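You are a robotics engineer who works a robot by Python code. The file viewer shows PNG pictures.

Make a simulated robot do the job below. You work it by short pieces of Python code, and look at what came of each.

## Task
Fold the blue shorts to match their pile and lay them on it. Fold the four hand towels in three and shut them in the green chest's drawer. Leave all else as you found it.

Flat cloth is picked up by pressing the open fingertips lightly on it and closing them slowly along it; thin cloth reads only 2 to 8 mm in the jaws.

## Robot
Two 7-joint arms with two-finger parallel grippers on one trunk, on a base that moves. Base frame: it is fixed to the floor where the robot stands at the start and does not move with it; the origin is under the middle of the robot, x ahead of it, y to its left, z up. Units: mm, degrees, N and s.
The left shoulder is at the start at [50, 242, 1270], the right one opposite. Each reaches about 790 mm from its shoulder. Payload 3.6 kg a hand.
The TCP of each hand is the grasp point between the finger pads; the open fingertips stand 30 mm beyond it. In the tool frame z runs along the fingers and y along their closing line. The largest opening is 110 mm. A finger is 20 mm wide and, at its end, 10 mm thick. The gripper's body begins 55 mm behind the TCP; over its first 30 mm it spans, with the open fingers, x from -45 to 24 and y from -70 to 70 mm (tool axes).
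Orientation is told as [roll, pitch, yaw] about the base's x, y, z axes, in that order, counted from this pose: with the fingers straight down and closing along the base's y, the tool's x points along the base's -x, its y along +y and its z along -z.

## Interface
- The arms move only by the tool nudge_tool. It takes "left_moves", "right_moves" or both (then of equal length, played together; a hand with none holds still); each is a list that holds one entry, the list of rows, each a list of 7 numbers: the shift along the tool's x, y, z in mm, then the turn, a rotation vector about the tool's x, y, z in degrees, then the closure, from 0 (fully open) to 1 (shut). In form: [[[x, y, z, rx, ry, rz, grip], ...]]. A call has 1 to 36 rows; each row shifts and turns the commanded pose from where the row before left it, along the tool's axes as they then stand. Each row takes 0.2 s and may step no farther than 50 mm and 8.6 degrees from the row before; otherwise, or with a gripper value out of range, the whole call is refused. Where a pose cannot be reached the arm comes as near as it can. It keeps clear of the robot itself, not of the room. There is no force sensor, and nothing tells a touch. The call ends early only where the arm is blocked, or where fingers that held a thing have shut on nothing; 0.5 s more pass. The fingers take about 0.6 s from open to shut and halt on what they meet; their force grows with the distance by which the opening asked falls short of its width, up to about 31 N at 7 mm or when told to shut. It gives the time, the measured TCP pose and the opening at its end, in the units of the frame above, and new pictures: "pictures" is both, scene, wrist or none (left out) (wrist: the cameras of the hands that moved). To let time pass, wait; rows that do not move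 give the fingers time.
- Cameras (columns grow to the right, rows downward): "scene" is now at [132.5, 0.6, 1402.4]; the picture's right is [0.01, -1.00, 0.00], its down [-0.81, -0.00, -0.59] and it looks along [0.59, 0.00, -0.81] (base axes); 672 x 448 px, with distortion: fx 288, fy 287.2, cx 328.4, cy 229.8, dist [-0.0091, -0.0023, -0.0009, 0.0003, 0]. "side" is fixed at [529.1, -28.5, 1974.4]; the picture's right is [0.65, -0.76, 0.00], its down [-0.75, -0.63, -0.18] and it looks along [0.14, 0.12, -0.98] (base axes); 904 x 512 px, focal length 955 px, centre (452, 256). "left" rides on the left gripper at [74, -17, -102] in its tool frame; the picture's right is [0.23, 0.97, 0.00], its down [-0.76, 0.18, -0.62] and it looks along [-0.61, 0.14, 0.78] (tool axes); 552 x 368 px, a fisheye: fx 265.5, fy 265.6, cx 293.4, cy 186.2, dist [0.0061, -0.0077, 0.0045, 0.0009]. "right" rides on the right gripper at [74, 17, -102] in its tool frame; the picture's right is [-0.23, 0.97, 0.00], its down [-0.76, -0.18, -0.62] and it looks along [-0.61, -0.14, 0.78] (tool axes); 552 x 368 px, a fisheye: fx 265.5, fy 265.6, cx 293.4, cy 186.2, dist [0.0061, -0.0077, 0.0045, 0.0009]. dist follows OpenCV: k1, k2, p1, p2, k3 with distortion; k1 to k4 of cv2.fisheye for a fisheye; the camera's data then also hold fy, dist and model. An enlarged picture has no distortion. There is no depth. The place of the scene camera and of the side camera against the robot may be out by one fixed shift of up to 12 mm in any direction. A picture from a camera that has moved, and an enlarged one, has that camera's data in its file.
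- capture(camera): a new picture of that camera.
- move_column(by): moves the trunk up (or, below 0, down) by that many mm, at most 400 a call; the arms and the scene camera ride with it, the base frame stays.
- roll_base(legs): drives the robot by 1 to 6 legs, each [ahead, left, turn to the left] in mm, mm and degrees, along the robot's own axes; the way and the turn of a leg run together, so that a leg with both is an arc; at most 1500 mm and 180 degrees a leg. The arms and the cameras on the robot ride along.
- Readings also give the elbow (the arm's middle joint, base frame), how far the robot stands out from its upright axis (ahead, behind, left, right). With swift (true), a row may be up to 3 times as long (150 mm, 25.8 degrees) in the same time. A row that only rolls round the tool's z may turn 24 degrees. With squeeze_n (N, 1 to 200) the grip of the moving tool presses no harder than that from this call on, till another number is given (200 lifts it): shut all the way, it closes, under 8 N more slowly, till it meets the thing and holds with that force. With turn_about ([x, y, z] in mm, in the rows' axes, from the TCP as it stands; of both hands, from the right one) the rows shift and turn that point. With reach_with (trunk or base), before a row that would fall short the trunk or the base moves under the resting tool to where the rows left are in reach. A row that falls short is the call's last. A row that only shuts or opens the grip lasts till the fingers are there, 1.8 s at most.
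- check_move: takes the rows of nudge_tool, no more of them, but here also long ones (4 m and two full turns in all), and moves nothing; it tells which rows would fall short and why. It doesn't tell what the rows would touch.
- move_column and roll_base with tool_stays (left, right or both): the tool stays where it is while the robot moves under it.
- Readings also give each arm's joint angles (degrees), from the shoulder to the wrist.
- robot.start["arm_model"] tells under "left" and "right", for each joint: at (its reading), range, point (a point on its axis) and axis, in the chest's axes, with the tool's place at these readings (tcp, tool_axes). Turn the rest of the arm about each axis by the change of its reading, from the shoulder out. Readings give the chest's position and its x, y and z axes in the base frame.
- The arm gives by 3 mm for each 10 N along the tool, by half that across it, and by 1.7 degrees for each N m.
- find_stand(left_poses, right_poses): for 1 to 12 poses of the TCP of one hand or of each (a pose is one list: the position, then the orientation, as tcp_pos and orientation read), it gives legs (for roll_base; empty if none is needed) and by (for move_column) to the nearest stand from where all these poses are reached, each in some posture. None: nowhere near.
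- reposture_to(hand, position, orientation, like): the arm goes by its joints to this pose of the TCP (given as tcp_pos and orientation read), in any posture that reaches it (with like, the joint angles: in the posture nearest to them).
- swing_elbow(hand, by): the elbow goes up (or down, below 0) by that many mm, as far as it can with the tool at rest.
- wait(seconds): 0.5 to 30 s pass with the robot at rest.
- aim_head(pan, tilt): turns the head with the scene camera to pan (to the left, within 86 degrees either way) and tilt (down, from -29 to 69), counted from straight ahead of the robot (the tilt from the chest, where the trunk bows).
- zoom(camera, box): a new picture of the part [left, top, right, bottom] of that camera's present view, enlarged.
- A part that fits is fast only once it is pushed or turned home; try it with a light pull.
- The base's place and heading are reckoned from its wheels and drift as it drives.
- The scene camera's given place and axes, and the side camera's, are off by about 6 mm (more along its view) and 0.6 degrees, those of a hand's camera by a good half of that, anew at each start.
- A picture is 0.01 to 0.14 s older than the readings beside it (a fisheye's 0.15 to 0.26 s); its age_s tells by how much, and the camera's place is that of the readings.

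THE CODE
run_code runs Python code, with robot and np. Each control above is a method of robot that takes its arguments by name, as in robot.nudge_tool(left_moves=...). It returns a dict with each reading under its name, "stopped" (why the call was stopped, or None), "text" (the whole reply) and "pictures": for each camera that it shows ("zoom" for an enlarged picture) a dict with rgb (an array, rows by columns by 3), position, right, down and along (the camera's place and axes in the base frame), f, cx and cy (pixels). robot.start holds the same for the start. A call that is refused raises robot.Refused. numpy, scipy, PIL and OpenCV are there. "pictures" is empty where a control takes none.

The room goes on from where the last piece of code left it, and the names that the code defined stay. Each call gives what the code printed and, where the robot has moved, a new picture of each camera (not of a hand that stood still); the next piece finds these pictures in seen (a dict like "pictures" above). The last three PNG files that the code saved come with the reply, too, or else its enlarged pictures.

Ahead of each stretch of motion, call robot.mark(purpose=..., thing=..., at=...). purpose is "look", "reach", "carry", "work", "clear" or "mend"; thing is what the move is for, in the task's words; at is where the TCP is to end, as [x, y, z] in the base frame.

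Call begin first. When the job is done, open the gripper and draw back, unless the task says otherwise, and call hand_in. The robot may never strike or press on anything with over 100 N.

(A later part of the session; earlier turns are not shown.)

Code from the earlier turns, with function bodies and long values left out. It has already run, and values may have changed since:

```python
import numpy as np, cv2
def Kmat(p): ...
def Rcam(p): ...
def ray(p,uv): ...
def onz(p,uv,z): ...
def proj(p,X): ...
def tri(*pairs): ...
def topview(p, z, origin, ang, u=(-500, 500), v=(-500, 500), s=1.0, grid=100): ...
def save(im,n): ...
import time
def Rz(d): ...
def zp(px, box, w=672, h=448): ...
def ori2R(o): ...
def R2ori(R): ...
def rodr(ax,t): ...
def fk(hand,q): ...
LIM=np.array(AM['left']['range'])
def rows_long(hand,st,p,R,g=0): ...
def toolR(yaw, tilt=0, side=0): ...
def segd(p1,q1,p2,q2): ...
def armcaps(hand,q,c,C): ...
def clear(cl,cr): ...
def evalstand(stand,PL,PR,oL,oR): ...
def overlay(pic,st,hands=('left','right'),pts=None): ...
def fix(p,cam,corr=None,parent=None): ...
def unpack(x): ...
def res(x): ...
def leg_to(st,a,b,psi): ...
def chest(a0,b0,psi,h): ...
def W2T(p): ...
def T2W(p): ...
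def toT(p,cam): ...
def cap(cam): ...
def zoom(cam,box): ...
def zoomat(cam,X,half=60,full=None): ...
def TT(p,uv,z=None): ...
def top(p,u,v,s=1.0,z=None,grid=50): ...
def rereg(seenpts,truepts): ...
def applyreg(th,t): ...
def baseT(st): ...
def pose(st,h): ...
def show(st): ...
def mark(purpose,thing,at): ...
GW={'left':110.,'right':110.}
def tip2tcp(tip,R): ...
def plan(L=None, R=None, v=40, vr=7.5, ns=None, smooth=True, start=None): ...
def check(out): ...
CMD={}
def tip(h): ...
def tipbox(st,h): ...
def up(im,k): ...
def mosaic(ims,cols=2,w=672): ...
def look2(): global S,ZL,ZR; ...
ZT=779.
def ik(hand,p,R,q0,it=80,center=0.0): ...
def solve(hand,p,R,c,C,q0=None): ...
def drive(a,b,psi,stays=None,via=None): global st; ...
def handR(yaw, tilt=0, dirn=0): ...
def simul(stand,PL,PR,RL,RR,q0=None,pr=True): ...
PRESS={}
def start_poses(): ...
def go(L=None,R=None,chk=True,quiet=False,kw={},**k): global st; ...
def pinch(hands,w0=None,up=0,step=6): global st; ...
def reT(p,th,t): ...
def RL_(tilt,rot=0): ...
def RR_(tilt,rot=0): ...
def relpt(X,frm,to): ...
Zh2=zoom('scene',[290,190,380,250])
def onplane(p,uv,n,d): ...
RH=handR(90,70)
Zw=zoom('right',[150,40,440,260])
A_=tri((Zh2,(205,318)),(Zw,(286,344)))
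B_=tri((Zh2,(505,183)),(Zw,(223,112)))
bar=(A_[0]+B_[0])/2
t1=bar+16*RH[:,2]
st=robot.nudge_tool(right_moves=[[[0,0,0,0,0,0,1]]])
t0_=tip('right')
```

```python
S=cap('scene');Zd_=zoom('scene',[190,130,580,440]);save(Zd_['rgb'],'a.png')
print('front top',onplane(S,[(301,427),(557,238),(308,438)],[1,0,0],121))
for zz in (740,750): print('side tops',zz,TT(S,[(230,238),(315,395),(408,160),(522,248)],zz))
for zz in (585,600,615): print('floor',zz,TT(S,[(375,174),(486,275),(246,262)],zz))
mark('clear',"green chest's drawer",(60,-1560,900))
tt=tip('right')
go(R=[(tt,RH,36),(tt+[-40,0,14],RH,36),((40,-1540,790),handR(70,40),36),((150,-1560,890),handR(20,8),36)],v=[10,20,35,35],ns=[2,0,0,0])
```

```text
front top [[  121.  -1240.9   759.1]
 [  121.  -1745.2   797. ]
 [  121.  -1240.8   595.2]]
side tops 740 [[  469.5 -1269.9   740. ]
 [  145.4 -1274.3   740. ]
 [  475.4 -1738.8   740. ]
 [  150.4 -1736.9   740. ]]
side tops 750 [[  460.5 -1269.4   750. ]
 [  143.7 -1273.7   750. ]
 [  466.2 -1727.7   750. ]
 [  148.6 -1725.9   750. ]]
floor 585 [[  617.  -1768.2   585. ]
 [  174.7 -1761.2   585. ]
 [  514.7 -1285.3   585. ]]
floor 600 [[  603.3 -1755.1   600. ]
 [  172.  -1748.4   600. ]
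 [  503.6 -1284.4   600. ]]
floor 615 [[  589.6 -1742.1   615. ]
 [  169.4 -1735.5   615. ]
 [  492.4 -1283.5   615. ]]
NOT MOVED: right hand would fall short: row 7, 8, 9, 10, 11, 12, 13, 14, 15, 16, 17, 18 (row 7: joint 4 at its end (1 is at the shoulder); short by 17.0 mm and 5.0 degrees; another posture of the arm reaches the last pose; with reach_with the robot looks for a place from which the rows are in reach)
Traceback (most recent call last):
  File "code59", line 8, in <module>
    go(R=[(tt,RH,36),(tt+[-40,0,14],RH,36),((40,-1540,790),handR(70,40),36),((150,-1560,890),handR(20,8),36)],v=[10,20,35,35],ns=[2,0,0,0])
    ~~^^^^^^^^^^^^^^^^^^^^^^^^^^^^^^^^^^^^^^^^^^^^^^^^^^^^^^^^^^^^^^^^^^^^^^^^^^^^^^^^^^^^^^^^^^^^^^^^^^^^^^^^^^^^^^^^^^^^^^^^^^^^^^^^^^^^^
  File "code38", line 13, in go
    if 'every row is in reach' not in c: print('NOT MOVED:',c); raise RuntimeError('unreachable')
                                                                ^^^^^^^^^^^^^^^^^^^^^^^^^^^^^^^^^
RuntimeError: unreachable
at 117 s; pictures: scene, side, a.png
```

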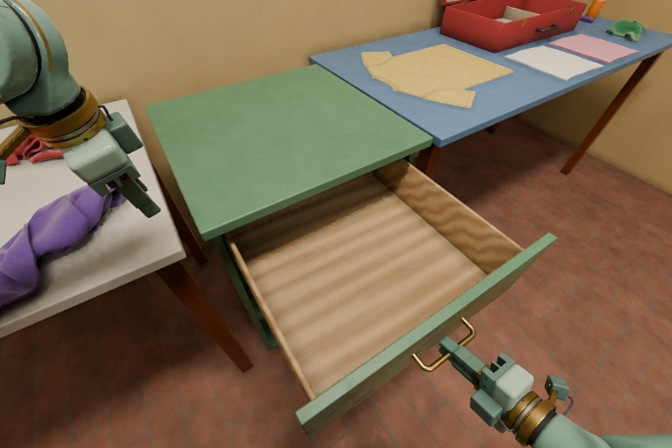

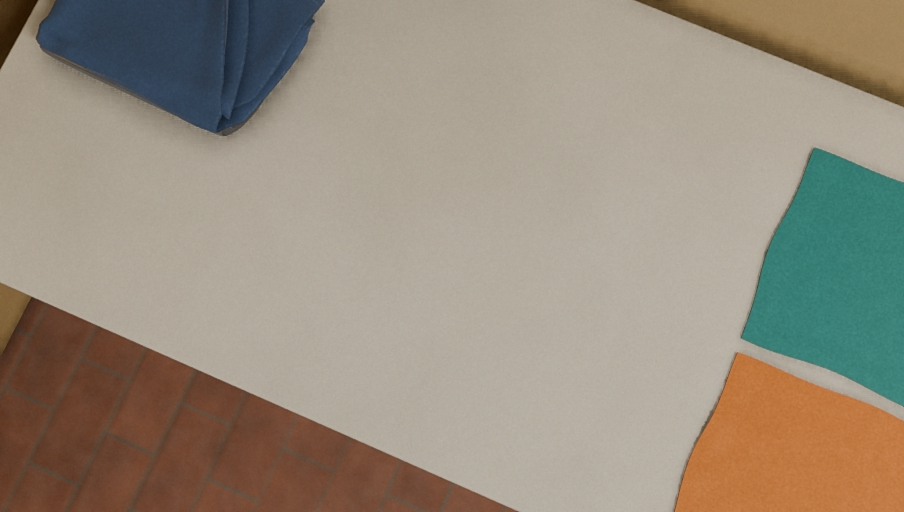

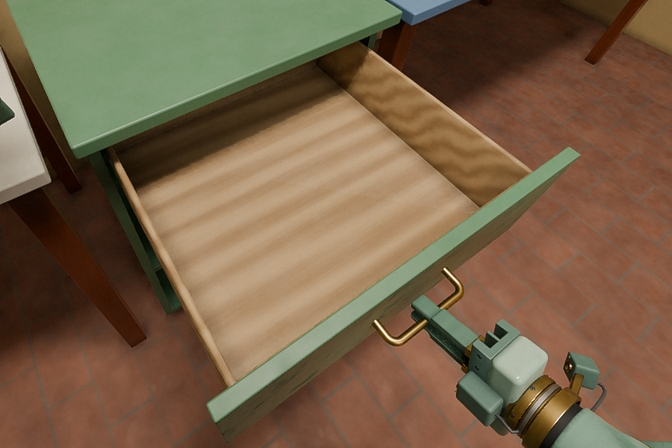

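```python
B=tuple(float(x) for x in baseT(st))
wp=[(tt,RH,36),(tt+[-40,0,14],RH,36),((72,-1640,770),handR(65,42),36),((190,-1640,885),handR(15,8),36)]
q=None
for w in wp[1:]: q=simul((*B,-230),tip('left'),w[0],pose(st,'left')[1],w[1],q)
go(R=wp,v=[10,20,35,35],ns=[2,0,0,0])
```

```text
(-146.90541476259608, -1149.9578996551334, -24.284640852352748, -230) err 0 0 clear 363 [ 100   47  -67  105  127 -124   41] [ 24  79 -92 133 -64 -66  48] elb [ 366. -884. 1017.] [ -244. -1701.   948.]
(-146.90541476259608, -1149.9578996551334, -24.284640852352748, -230) err 0 1 clear 363 [ 100   47  -67  105  127 -124   41] [ 24 118 -56 143 -19 -18  47] elb [ 366. -884. 1017.] [ -246. -1685.  1163.]
(-146.90541476259608, -1149.9578996551334, -24.284640852352748, -230) err 0 0 clear 363 [ 100   47  -67  105  127 -124   41] [ -6 146   9 116 -61  51 155] elb [ 366. -884. 1017.] [  -81. -1634.  1264.]
NOT MOVED: right hand would fall short: row 8, 9, 10, 11, 12, 13, 14, 15, 16, 17, 18 (row 8: joint 4 at its end (1 is at the shoulder); short by 22.0 mm and 4.0 degrees; another posture of the arm reaches the last pose; with reach_with the robot looks for a place from which the rows are in reach)
Traceback (most recent call last):
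  File "code60", line 6, in <module>
    go(R=wp,v=[10,20,35,35],ns=[2,0,0,0])
    ~~^^^^^^^^^^^^^^^^^^^^^^^^^^^^^^^^^^^
  File "code38", line 13, in go
    if 'every row is in reach' not in c: print('NOT MOVED:',c); raise RuntimeError('unreachable')
                                                                ^^^^^^^^^^^^^^^^^^^^^^^^^^^^^^^^^
RuntimeError: unreachable
at 117 s; pictures: scene, side
```

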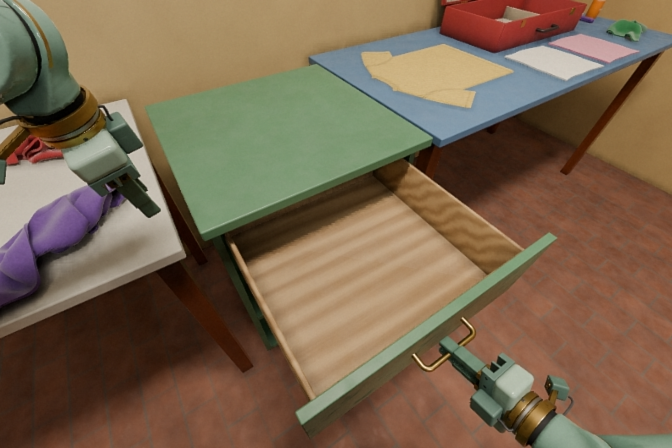

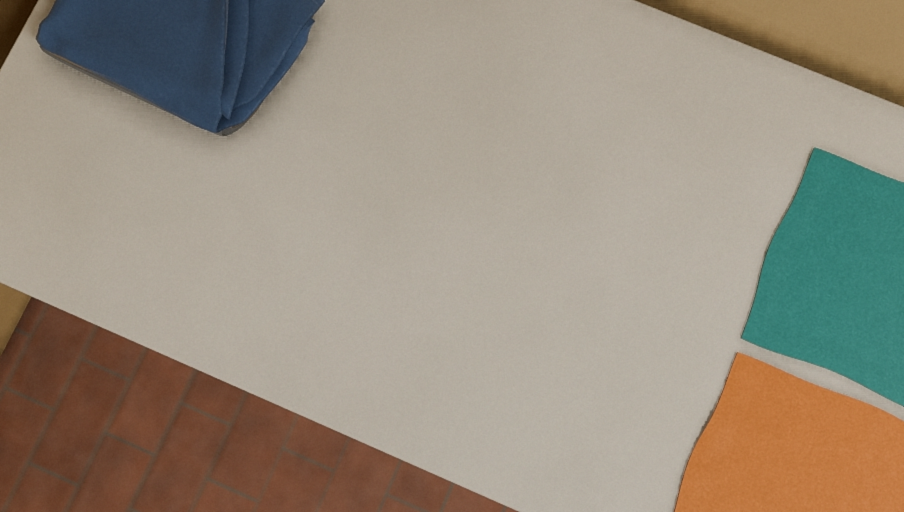

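```python
wp=[(tt,RH,36),(tt+[-38,0,12],RH,36),((58,-1610,660),handR(60,28),36),((85,-1630,790),handR(30,0),36),((190,-1600,885),handR(10,0),36)]
q=None
for w in wp[1:]: q=simul((*B,-230),tip('left'),w[0],pose(st,'left')[1],w[1],q)
go(R=wp,v=[10,20,35,40,40],ns=[2,0,0,0,0])
```

```text
(-146.90541476259608, -1149.9578996551334, -24.284640852352748, -230) err 0 0 clear 363 [ 100   47  -67  105  127 -124   41] [ 25  78 -92 133 -64 -66  48] elb [ 366. -884. 1017.] [ -244. -1701.   946.]
(-146.90541476259608, -1149.9578996551334, -24.284640852352748, -230) err 0 0 clear 363 [ 100   47  -67  105  127 -124   41] [ 33  94 -66 137  33 -39   3] elb [ 366. -884. 1017.] [ -247. -1714.  1035.]
(-146.90541476259608, -1149.9578996551334, -24.284640852352748, -230) err 0 0 clear 363 [ 100   47  -67  105  127 -124   41] [  54   76  -36  132  123 -120   36] elb [ 366. -884. 1017.] [ -187. -1725.   977.]
(-146.90541476259608, -1149.9578996551334, -24.284640852352748, -230) err 0 0 clear 341 [ 100   47  -67  105  127 -124   41] [  93   55  -59  115  147 -144   80] elb [ 366. -884. 1017.] [  -51. -1725.  1003.]
21 rows; err {'right': array([ 1. , -4.1,  0.2])} tips {'right': array([  190.7, -1603.7,   885.2])}
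t 122.0 stopped None base [ -146.9 -1150.    -24.3] chest z 1041.3
  left [  459.  -1173.9   920. ] ori [  5.7  -8.  -82.5] w 40.3 elb [ 371. -882. 1018.] q [ 101   48  -67  107  128 -124   42]
  right [  191.  -1604.1   915.2] ori [0.8 0.4 9.2] w 35.6 elb [  -55. -1726.  1013.] q [  97   57  -63  115  146 -139   76]
at 122 s; pictures: scene, right, side
```

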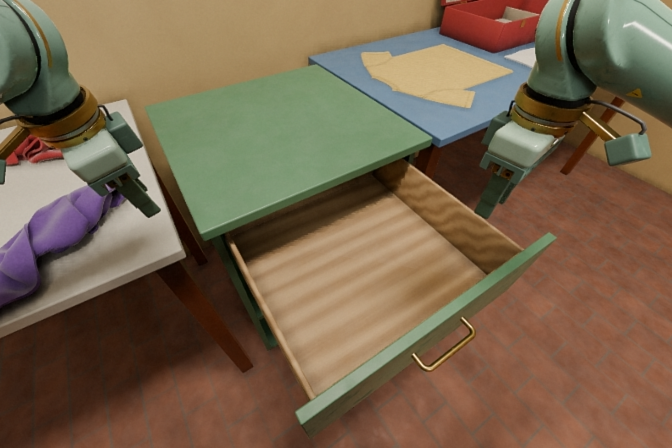

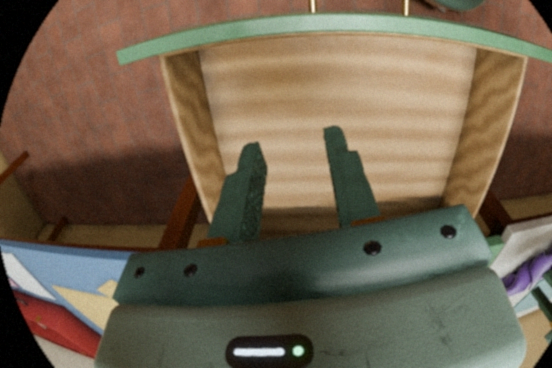

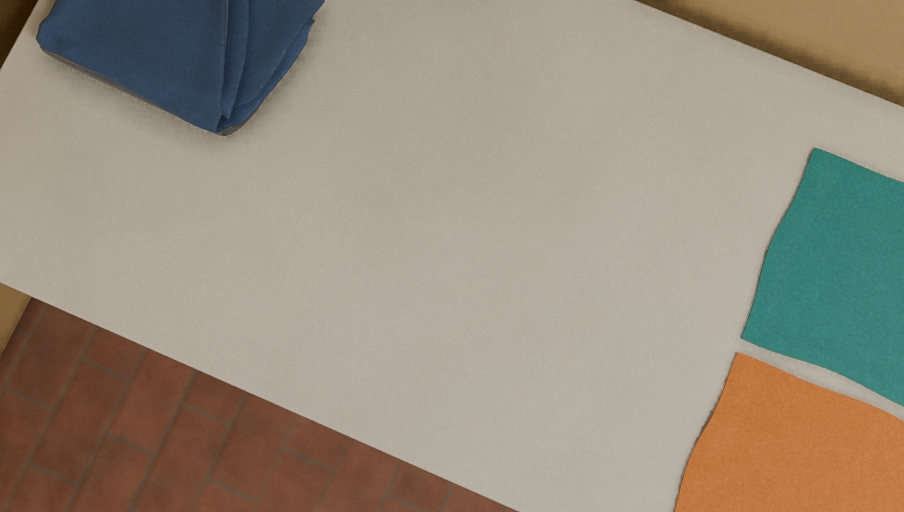

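```python
_go=go
def go(L=None,R=None,contact=False,**k):
    _go(L,R,**k)
    if not contact:
        for h,w in (('left',L),('right',R)):
            if w: PRESS[h]=np.zeros(3)
PRESS['left']=np.zeros(3);PRESS['right']=np.zeros(3)
def bodycaps(c,C):
    w=lambda v:C@np.array(v,float)+c
    return [(w([0,-50,-340]),w([0,-50,0]),110),(w([0,50,-340]),w([0,50,0]),110),(w([0,-110,0]),w([0,110,0]),105),(w([40,0,160]),w([40,0,160]),110)]
def seqscore(stand,seq,q0=None,pr=False):
    c,C=chest(*stand);q=dict(q0 or {h:st[h+'_joint angles'] for h in('left','right')});E=0;CL=1e9;CB=1e9;JM=1e9;EZ=1e9;bc=bodycaps(c,C)
    for PL,RL,PR,RR in seq:
        caps={}
        for h,P,R in (('left',PL,RL),('right',PR,RR)):
            if P is not None:
                q[h],e=solve(h,tip2tcp(P,R),R,c,C,q[h]);E=max(E,e)
                JM=min(JM,(q[h]-LIM[:,0]).min(),(LIM[:,1]-q[h]).min())
            caps[h]=armcaps(h,q[h],c,C);CB=min(CB,clear(caps[h][1:],bc));EZ=min(EZ,caps[h][0][1][2])
        CL=min(CL,clear(caps['left'],caps['right']))
        if pr: print(round(E),round(CL),round(CB),np.round(q['left']).astype(int),np.round(q['right']).astype(int),caps['left'][0][1].round(),caps['right'][0][1].round())
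    return round(E),round(CL),round(CB),round(JM),round(EZ)
def foldseq(an,af,bl,near,tf=0):
    s=[]
    for b,z,sd_ in ((bl-20,785,0),(bl-110,870,10),(bl-210,800,25),(bl-370,785,0),(bl-270,880,-10),(bl-160,810,-25)):
        N=((an,b,z),toolR(0,0,sd_));F=((af,b,z),toolR(0,tf,sd_))
        s.append((*F,*N) if near=='right' else (*N,*F))
    return s
res_=[]
for near,psis,bs in (('right',(-25,-35,-45),(-300,-380,-460,-540)),('left',(25,35,45),(-780,-860,-940))):
  for psi in psis:
    for b0 in bs:
      for a0 in (40,100,160):
        r=seqscore((a0,b0,psi,-230),foldseq(480,713,-463,near,15))
        if r[0]<5: res_.append((near,psi,b0,a0,r))
for r in sorted(res_,key=lambda r:-min(r[4][1],r[4][2]))[:14]: print(r)
```

```text
('left', 45, -940, 160, (0, 53, 43, 5, 930))
('right', -45, -380, 160, (0, 52, 42, 4, 890))
('left', 35, -860, 160, (0, 53, 21, 1, 926))
at 122 s; pictures: none, as the robot has not moved
```

```python
def foldseq(an,af,bl,near,tf=0,yaw=0):
    s=[]
    for b,z,sd_ in ((bl-20,785,0),(bl-110,870,10),(bl-210,800,25),(bl-370,785,0),(bl-270,880,-10),(bl-160,810,-25)):
        R_=rodr([1,0,0],np.radians(sd_))
        N=((an,b,z),R_@toolR(0));F=((af,b,z),R_@toolR(0,tf))
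        s.append((*F,*N) if near=='right' else (*N,*F))
    return s
res_=[];t0=time.time()
for near,psis,bs in (('right',(-45,-55,-65),(-200,-260,-320,-380)),):
  for h in (-230,-150):
   for psi in psis:
    for b0 in bs:
      for a0 in (170,230):
        r=seqscore((a0,b0,psi,h),foldseq(480,713,-463,near,10))
        if r[0]<5: res_.append((near,h,psi,b0,a0,r))
for r in sorted(res_,key=lambda r:-min(r[5][1],r[5][2]))[:14]: print(r)
print(time.time()-t0)
```

```text
('right', -230, -55, -320, 170, (0, 62, 56, 4, 904))
('right', -150, -65, -320, 230, (0, 62, 55, 5, 946))
('right', -230, -65, -260, 230, (0, 62, 48, 1, 917))
('right', -230, -45, -380, 170, (0, 62, 33, 5, 889))
('right', -150, -45, -380, 230, (1, 62, 26, 6, 927))
('right', -150, -55, -380, 230, (0, 62, 19, 5, 925))
('right', -230, -55, -320, 230, (0, 62, 16, 3, 896))
('right', -230, -45, -380, 230, (0, 62, -13, 4, 885))
3.449720621109009
at 122 s; pictures: none, as the robot has not moved
```

```python
mark('reach','hand towel (orange)',(713,-480,850))
robot.aim_head(pan=24,tilt=52)
drive(170,-320,-55)
S=cap('scene');SD=cap('side')
save(top(S,(400,1150),(-1250,-350),1.2,ZT+4),'a.png')
```

```text
t 128.7 stopped None base [ 190.5 -303.5  -55.1] chest z 1041.4
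  left [ 694.8 -632.1  919.5] ori [   5.7   -8.  -113.1] w 40.3 elb [ 767. -336. 1018.] q [ 101   48  -67  107  128 -124   42]
  right [ 244.9 -865.8  915. ] ori [  0.8   0.3 -21.3] w 35.6 elb [ -30. -846. 1013.] q [  97   57  -63  115  146 -139   76]
at 129 s; pictures: scene, right, left, side, a.png
```

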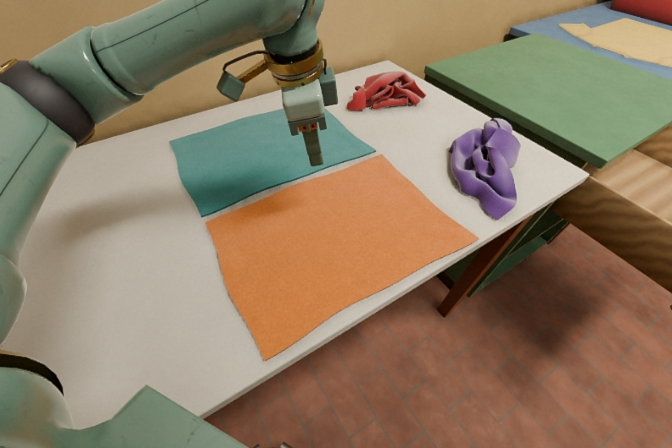

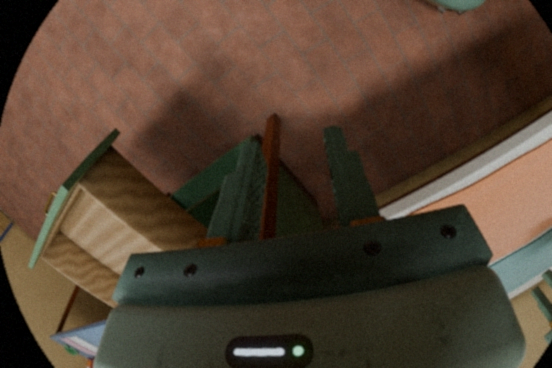

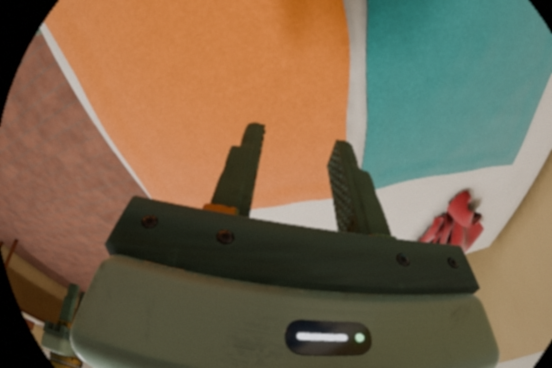

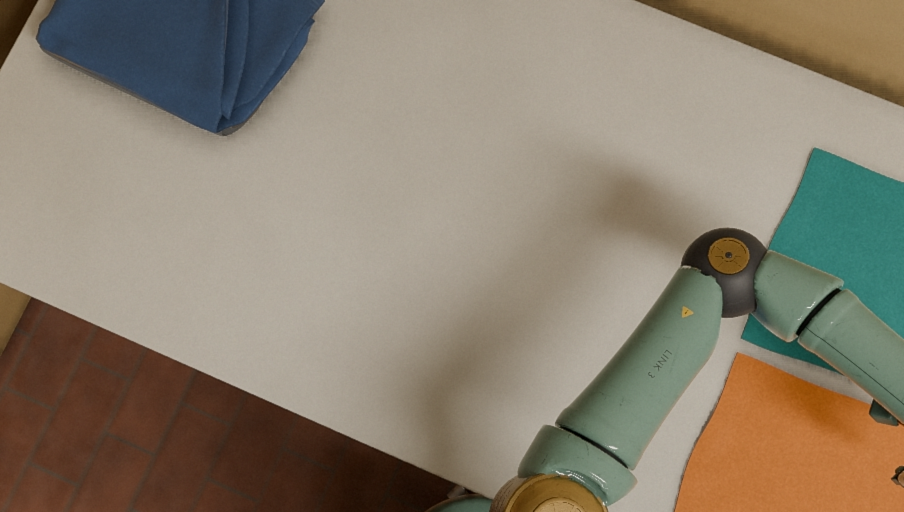

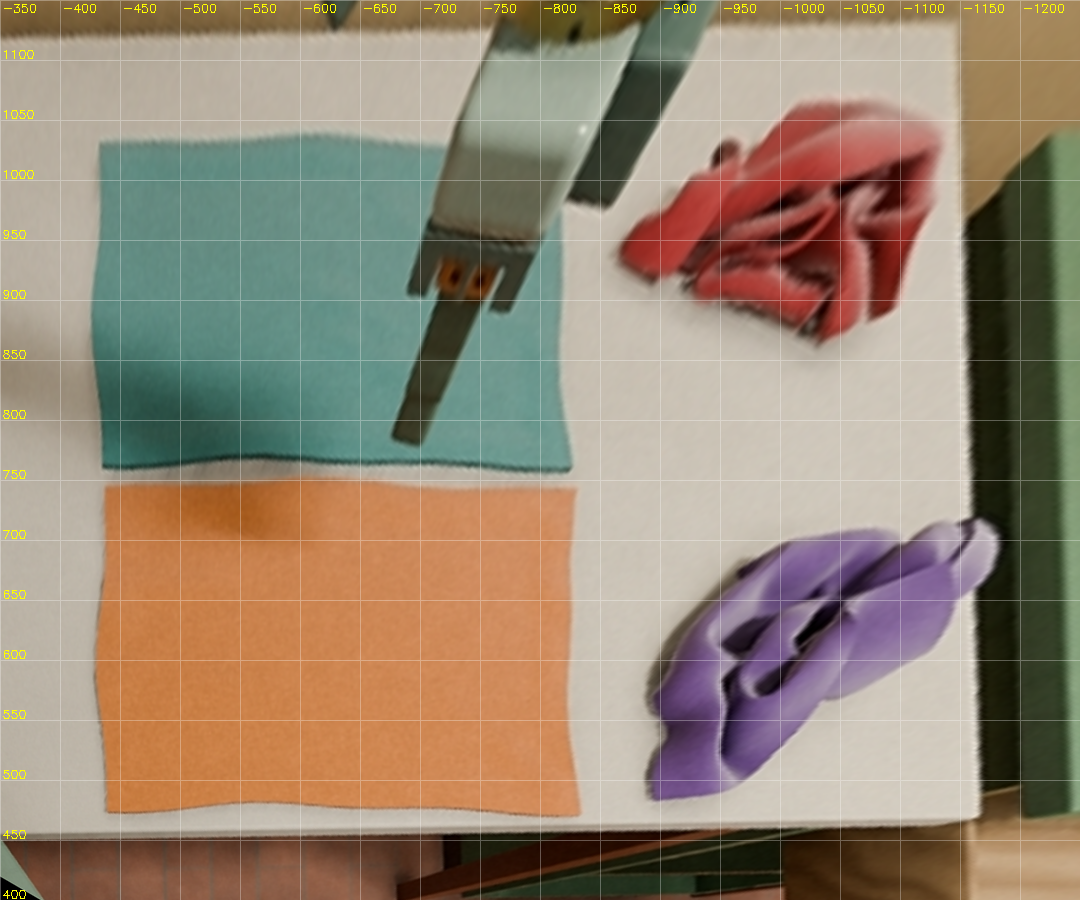

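```python
def hsvmask(rgb,name):
    h=cv2.cvtColor(cv2.GaussianBlur(np.ascontiguousarray(rgb),(3,3),0),cv2.COLOR_RGB2HSV).astype(int);H,Sa,V=h[...,0],h[...,1],h[...,2]
    m={'orange':(H>=6)&(H<=17)&(Sa>105)&(V>110),'teal':(H>=76)&(H<=98)&(Sa>60)&(V>40),'purple':(H>=115)&(H<=160)&(Sa>40),'red':((H<=5)|(H>=168))&(Sa>80)}[name]
    return m.astype(np.uint8)
rereg([(1031,-433),(760,-435),(744,-438),(467,-1163),(1130,-1150)],[(1024.4,-464.3),(753,-462.5),(734,-461.7),(447,-1188),(1121,-1188)])
S=cap('scene');WL=cap('left');show(st)
print(TT(S,[(206,222),(266,359),(478,238),(381,155)],ZT+4))
print(TT(WL,[(514,163),(362,187)],ZT+4),TT(S,[(376,151)],ZT+4))
save(mosaic([top(S,(420,800),(-900,-420),1.4,ZT+4),top(WL,(420,800),(-900,-420),1.4,ZT+4)]),'a.png')
```

```text
rereg -0.7 [-10.5 -29.1]
t 128.7 stopped None base [ 185.1 -324.9  -55.8] chest z 1041.4
  left [ 685.4 -659.6  919.5] ori [   5.7   -8.  -113.8] w 40.3 elb [ 761. -365. 1018.] q [ 101   48  -67  107  128 -124   42]
  right [ 232.7 -887.8  915. ] ori [  0.8   0.3 -22. ] w 35.6 elb [ -41. -865. 1013.] q [  97   57  -63  115  146 -139   76]
[[ 736.4 -467.6  783. ]
 [ 466.9 -466.4  783. ]
 [ 459.8 -857.4  783. ]
 [ 727.6 -853.9  783. ]]
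[[1017.2 -842.9  783. ]
 [ 750.5 -835.7  783. ]] [[ 744.7 -853.1  783. ]]
at 129 s; pictures: a.png
```

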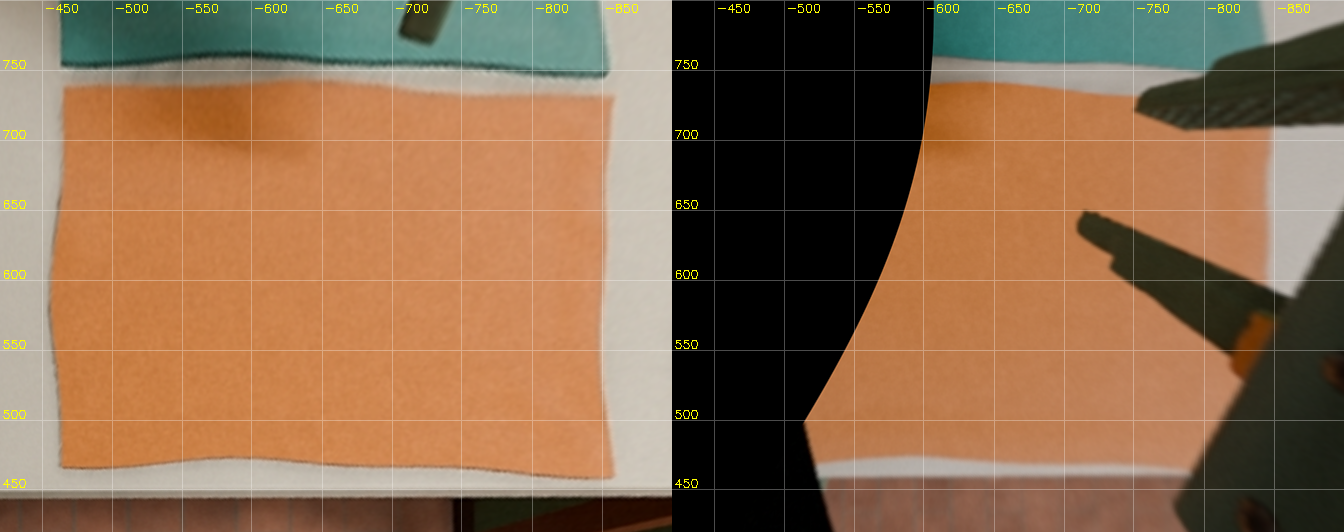

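```python
def lean(R,u,deg):
    # lean the fingers by deg toward horizontal direction u
    ax=np.cross([0,0,-1.],u);ax/=np.linalg.norm(ax);return rodr(ax,np.radians(deg))@R
def pinch(hands,w0=None,up=0,step=6,shift=None):
    global st
    mv={};s0=start_poses()
    w0=w0 or max(GW[h] for h in hands); ws=list(np.linspace(w0,12,max(2,int(round((w0-12)/step))+1))[1:])+[0,0]
    fr=np.diff(np.r_[0,np.minimum((w0-np.array(ws))/(w0-6),1)])
    for h in hands:
        p,R=pose(st,h);sh=np.zeros(3) if shift is None else np.array(shift[h] if isinstance(shift,dict) else shift,float)
        mv[h+'_moves']=[[[float(x) for x in (*(R.T@(sh*fr[i]+np.array([0,0,up if i==0 else 0]))),0,0,0,1-min(w,GW[h])/110)] for i,w in enumerate(ws)]];GW[h]=0.
        s0[h]=(s0[h][0]+sh+[0,0,up],R)
    st=robot.nudge_tool(**mv)
    for h in hands: PRESS[h]=s0[h][0]-pose(st,h)[0]
    print('press',{h:PRESS[h] for h in hands},'w',{h:st[h+'_grip_width'] for h in hands},'tips',{h:tip(h) for h in hands},st['stopped'])
B=tuple(float(x) for x in baseT(st));u=np.array([0,-1.,0])
RLo,RRo=toolR(180),toolR(0)
seq=[((717,b,z),lean(RLo,-u,s_),(486,b,z),lean(RRo,-u,s_)) for b,z,s_ in ((-485,785,0),(-590,858,12),(-676,798,30),(-712,810,25),(-837,785,0),(-740,860,-12),(-626,805,-30),(-590,815,-25))]
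seqscore((*B,-230),seq,pr=True)
mark('reach','hand towel (orange)',(717,-485,812))
go(L=[((712,-520,860),toolR(-160),34),((717,-485,815),RLo,32)],R=[((430,-600,870),toolR(-8),34),((486,-485,815),RRo,32)],v=[42,30])
WL=cap('left');WR=cap('right')
save(mosaic([top(WL,(660,780),(-540,-430),5,ZT+4,10),top(WR,(430,550),(-540,-430),5,ZT+4,10)],w=550),'a.png')
```

```text
0 85 46 [  66   76  -50  126  121 -116  -39] [  90  -20  -86   98  120 -127  105] [ 751. -198.  986.] [ 320. -717.  953.]
0 85 46 [ 100   50  -73  100  152 -150  -12] [  94   -3  -71   99  135 -130   91] [ 764. -356. 1015.] [ 265. -793.  972.]
0 85 46 [ 103   21  -91   56  155 -155  -23] [  78    5  -58   84  135 -132   67] [ 694. -498. 1012.] [ 212. -801.  897.]
0 85 46 [ 103   15  -85   47  147 -152  -29] [  83    7  -59   82  136 -135   66] [ 676. -519. 1015.] [ 211. -813.  918.]
0 85 46 [ 100   -1  -62   19   98 -112  -71] [  83    7  -57   76  113 -142   56] [ 608. -569. 1011.] [ 210. -815.  922.]
0 85 46 [  88   33  -52   86  115 -130  -35] [ 101    4  -75   95  130 -144   87] [ 731. -428.  963.] [ 236. -822. 1005.]
0 85 46 [ 50  59 -27 122  96 -97 -51] [ 106  -15  -97   99  127 -141  112] [ 736. -242.  905.] [ 314. -747. 1027.]
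0 85 46 [  51   65  -27  125  103 -100  -48] [ 107  -18  -94   99  130 -139  113] [ 743. -221.  932.] [ 322. -735. 1031.]
14 rows; err {'left': array([-0.5, -0.4,  0. ]), 'right': array([0.7, 0.1, 0.1])} tips {'left': array([ 716.4, -485.4,  815. ]), 'right': array([ 486.7, -485. ,  815.1])}
t 132.7 stopped None base [ 185.  -325.1  -55.8] chest z 1040.6
  left [ 716.5 -485.4  845. ] ori [  0.   -0.1 179.9] w 31.3 elb [ 753. -201.  996.] q [  73   77  -52  127  129 -122  -35]
  right [ 486.7 -484.9  845.1] ori [-0.2  0.  -0.1] w 32.9 elb [ 327. -723.  998.] q [ 100  -20  -86   98  125 -122  104]
at 133 s; pictures: scene, right, left, side, a.png
```

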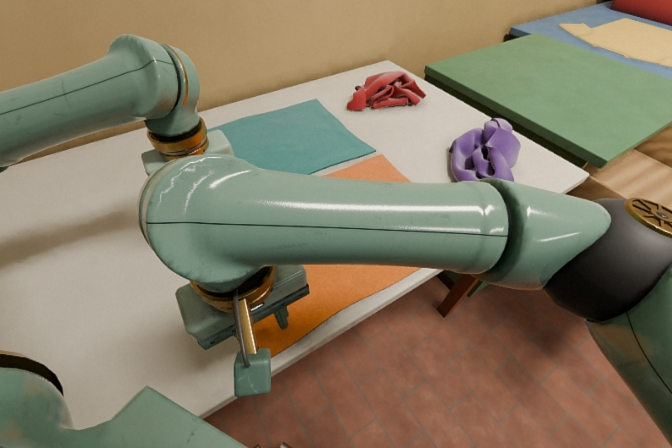

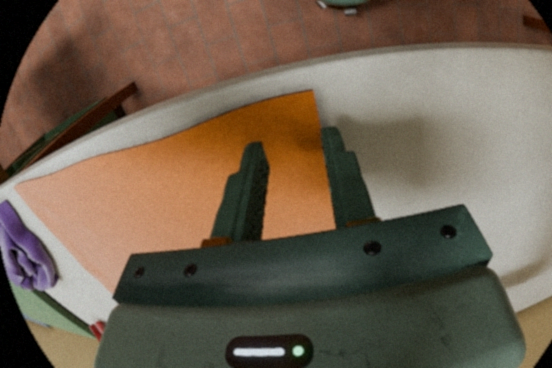

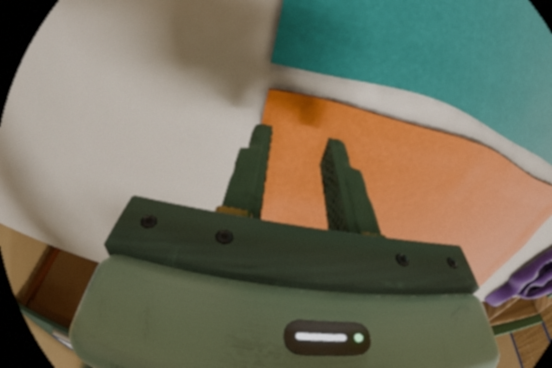

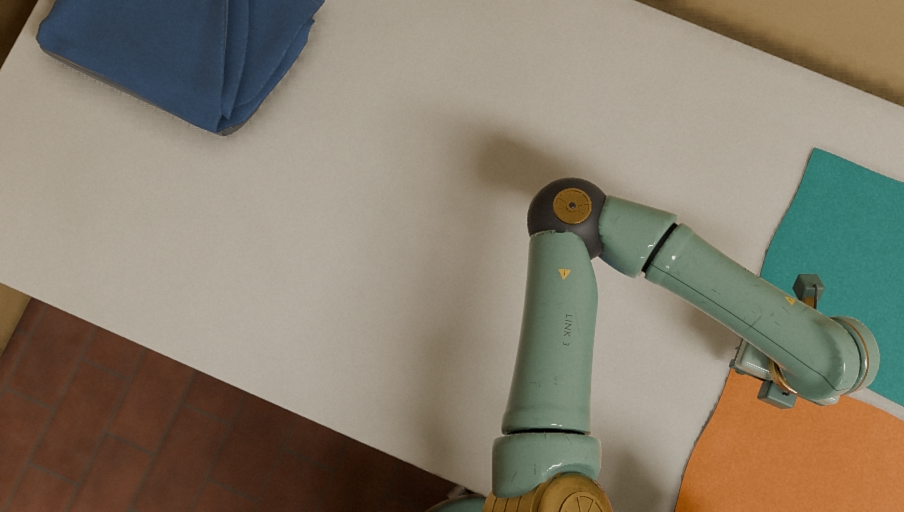

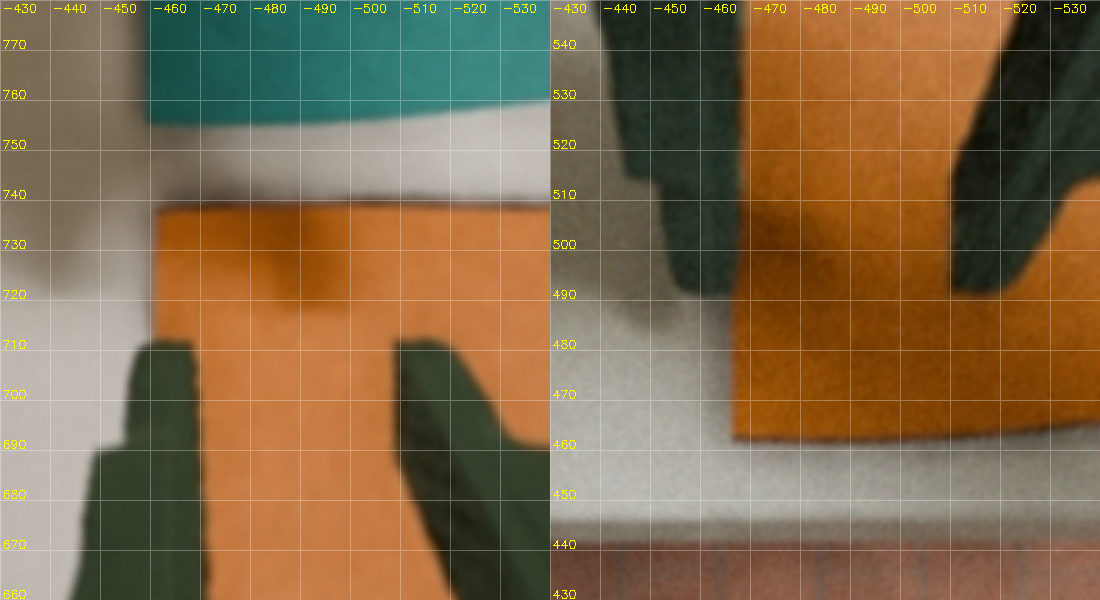

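```python
go(L=[((719,-481,794),RLo,32),((719,-481,780),None)],R=[((482,-486,794),RRo,32),((482,-486,780),None)],v=[14,8],contact=True)
pinch(['left','right'],shift=u*12,step=5)
def look2(scene=False):
    ZL=zoom('left',[210,70,400,197]);ZR=zoom('right',[200,70,390,197])
    ims=[ZL['rgb'][60:450],ZR['rgb'][60:450]]
    if scene:
        S=cap('scene');ims+=[zoomat('scene',tip(h),50,S)['rgb'] for h in('left','right')]
    save(mosaic(ims,w=552),'a.png')
look2()
```

```text
4 rows; err {'left': array([-0.4,  0.4,  5. ]), 'right': array([0. , 0.2, 2.2])} tips {'left': array([ 718.7, -480.7,  785. ]), 'right': array([ 482. , -485.6,  782.2])}
t 133.8 stopped None base [ 185.  -325.1  -55.8] chest z 1041.0
  left [ 718.6 -480.6  815. ] ori [  0.2   0.2 179.9] w 31.3 elb [ 749. -192.  991.] q [  67   78  -52  127  120 -114  -41]
  right [ 482.  -485.8  812.2] ori [0.4 0.  0. ] w 32.9 elb [ 321. -725.  972.] q [  95  -19  -89   99  120 -119  102]
press {'left': array([ 0.1, -1.5, -4.9]), 'right': array([ 0.2, -1.4, -2.1])} w {'left': 5.0, 'right': 4.7} tips {'left': array([ 718.9, -491.7,  784.9]), 'right': array([ 481.8, -496.5,  782.1])} None
at 135 s; pictures: scene, right, left, side, a.png
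```

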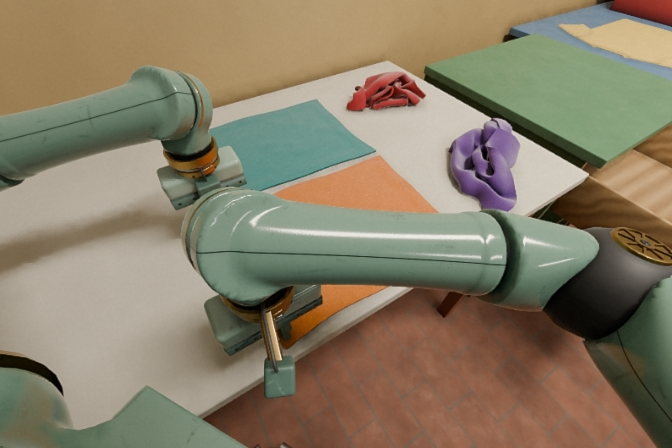

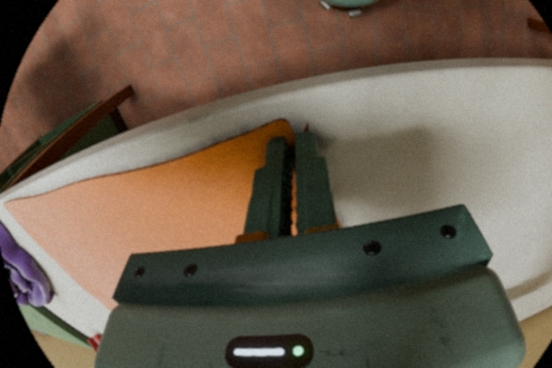

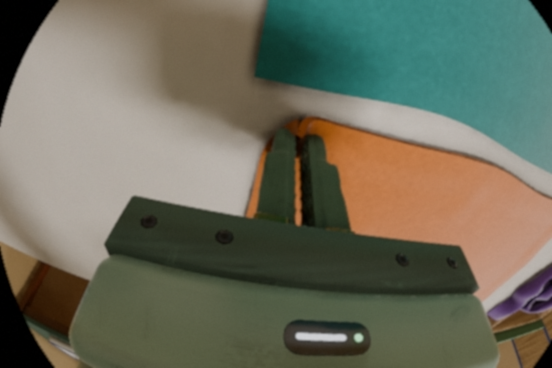

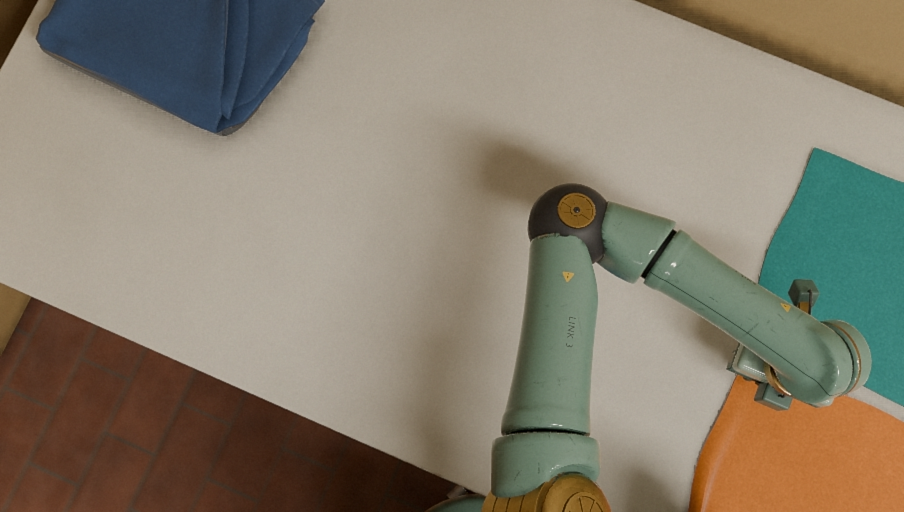

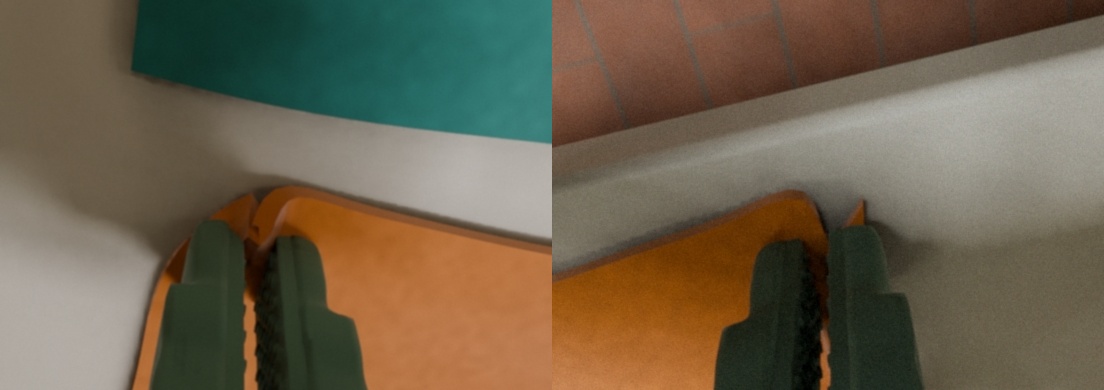

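```python
def flip(PL,PR,RL,RR,u,dist,zend,hmax=None,tilt=30,v=22,**k):
    # carry both pinched tips along u by dist over an arc, leaning the fingers back toward the fold
    W={}
    dd=np.broadcast_to(dist,2)
    for h,P,R,d in (('left',PL,RL,dd[0]),('right',PR,RR,dd[1])):
        H=hmax or 0.40*d;P=np.array(P,float)
        W[h]=[(np.r_[(P+u*d*f)[:2],z],lean(R,-u,tilt*t)) for f,z,t in ((0.14,P[2]+0.62*H,0.15),(0.5,P[2]+H,0.5),(0.84,zend+0.5*H,0.85),(1,zend,1))]
    go(L=W['left'],R=W['right'],v=v,**k)
mark('work','hand towel (orange)',(719,-685,825))
flip(tip('left'),tip('right'),RLo,RRo,u,178,800)
S=cap('scene');WL=cap('left');WR=cap('right')
save(mosaic([top(S,(420,800),(-900,-500),1.6,ZT+6),top(WL,(420,800),(-900,-500),1.6,ZT+6),top(WR,(420,800),(-900,-500),1.6,ZT+6)],cols=3,w=440),'a.png')
```

```text
13 rows; err {'left': array([-0.1,  0.2, -1.5]), 'right': array([-0.4,  0.1, -0.1])} tips {'left': array([ 718.8, -669.3,  798.6]), 'right': array([ 481.4, -674.4,  799.9])}
t 138.5 stopped None base [ 185.  -325.1  -55.8] chest z 1041.0
  left [ 718.8 -684.4  824.5] ori [ -30.4    0.1 -179.9] w 3.7 elb [ 698. -494. 1035.] q [ 109   22 -103   58  155 -143  -32]
  right [ 481.4 -689.4  825.9] ori [30.   0.1  0. ] w 4.0 elb [ 205. -815.  912.] q [  82    8  -64   86  135 -125   64]
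at 139 s; pictures: scene, right, left, side, a.png
```

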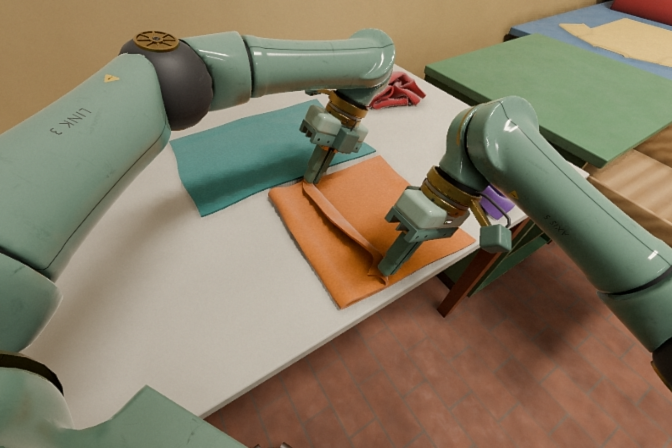

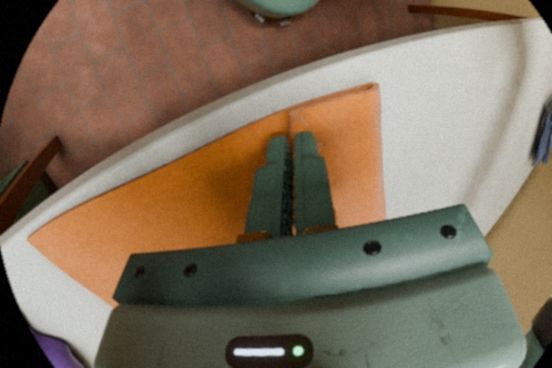

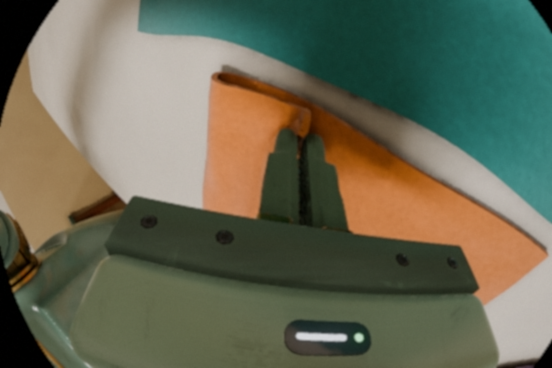

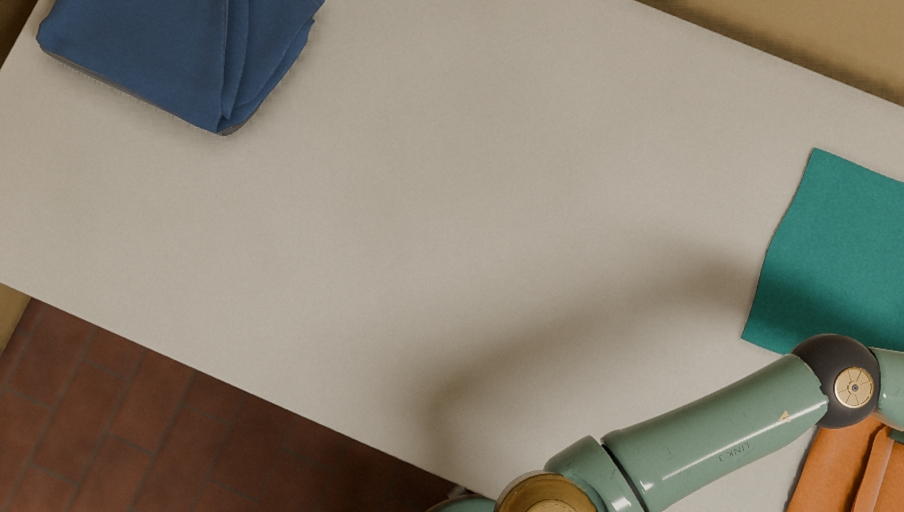

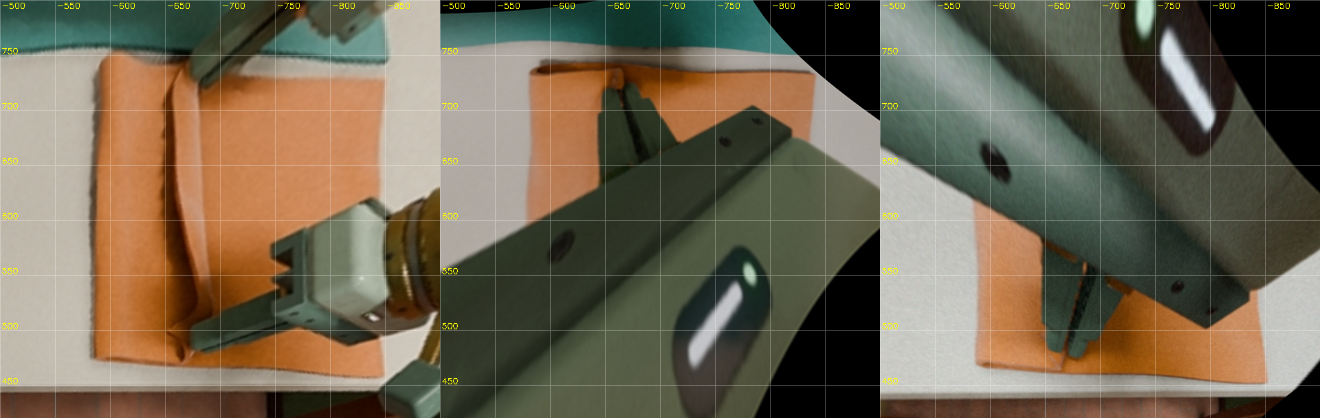

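```python
def letgo(RL,RR,u,tilt=30,w=26):
    W={}
    for h,R in (('left',RL),('right',RR)):
        P=tip(h);W[h]=[(P+u*8+[0,0,2],lean(R,-u,tilt),w),(P+u*44+[0,0,5],lean(R,-u,tilt*0.8),w+4)]
    return W
W=letgo(RLo,RRo,u)
mark('clear','hand towel (orange)',(715,-825,845))
go(L=W['left']+[((716,-775,830),lean(RLo,-u,10),32),((715,-825,815),RLo,32)],R=W['right']+[((479,-780,830),lean(RRo,-u,10),32),((476,-831,815),RRo,32)],v=[6,13,28,22],ns=[2,0,0,0])
def view3(u_,v_,s=1.6,z=None):
    global S,WL,WR
    S=cap('scene');WL=cap('left');WR=cap('right');z=z or ZT+6
    ims=[top(p,u_,v_,s,z) for p in (S,WL,WR)];save(np.hstack(ims),'a.png')
view3((420,800),(-900,-540),1.25)
save(mosaic([top(WL,(660,780),(-880,-770),5,ZT+4,10),top(WR,(430,550),(-880,-770),5,ZT+4,10)],w=550),'b.png')
```

```text
11 rows; err {'left': array([-0.1, -0.3,  0.3]), 'right': array([-0.5,  0.1, -0.3])} tips {'left': array([ 714.8, -825.2,  815.3]), 'right': array([ 475.4, -830.8,  814.7])}
t 141.6 stopped None base [ 185.  -325.1  -55.8] chest z 1041.7
  left [ 714.9 -825.3  845.3] ori [ -0.2  -0.2 179.7] w 31.6 elb [ 646. -544. 1028.] q [ 106    8  -83   35  120 -113  -61]
  right [ 475.5 -830.9  844.7] ori [ 0.3  0.1 -0.1] w 31.9 elb [ 196. -838.  959.] q [  91   12  -66   81  122 -137   59]
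at 142 s; pictures: scene, right, left, side, a.png, b.png
```

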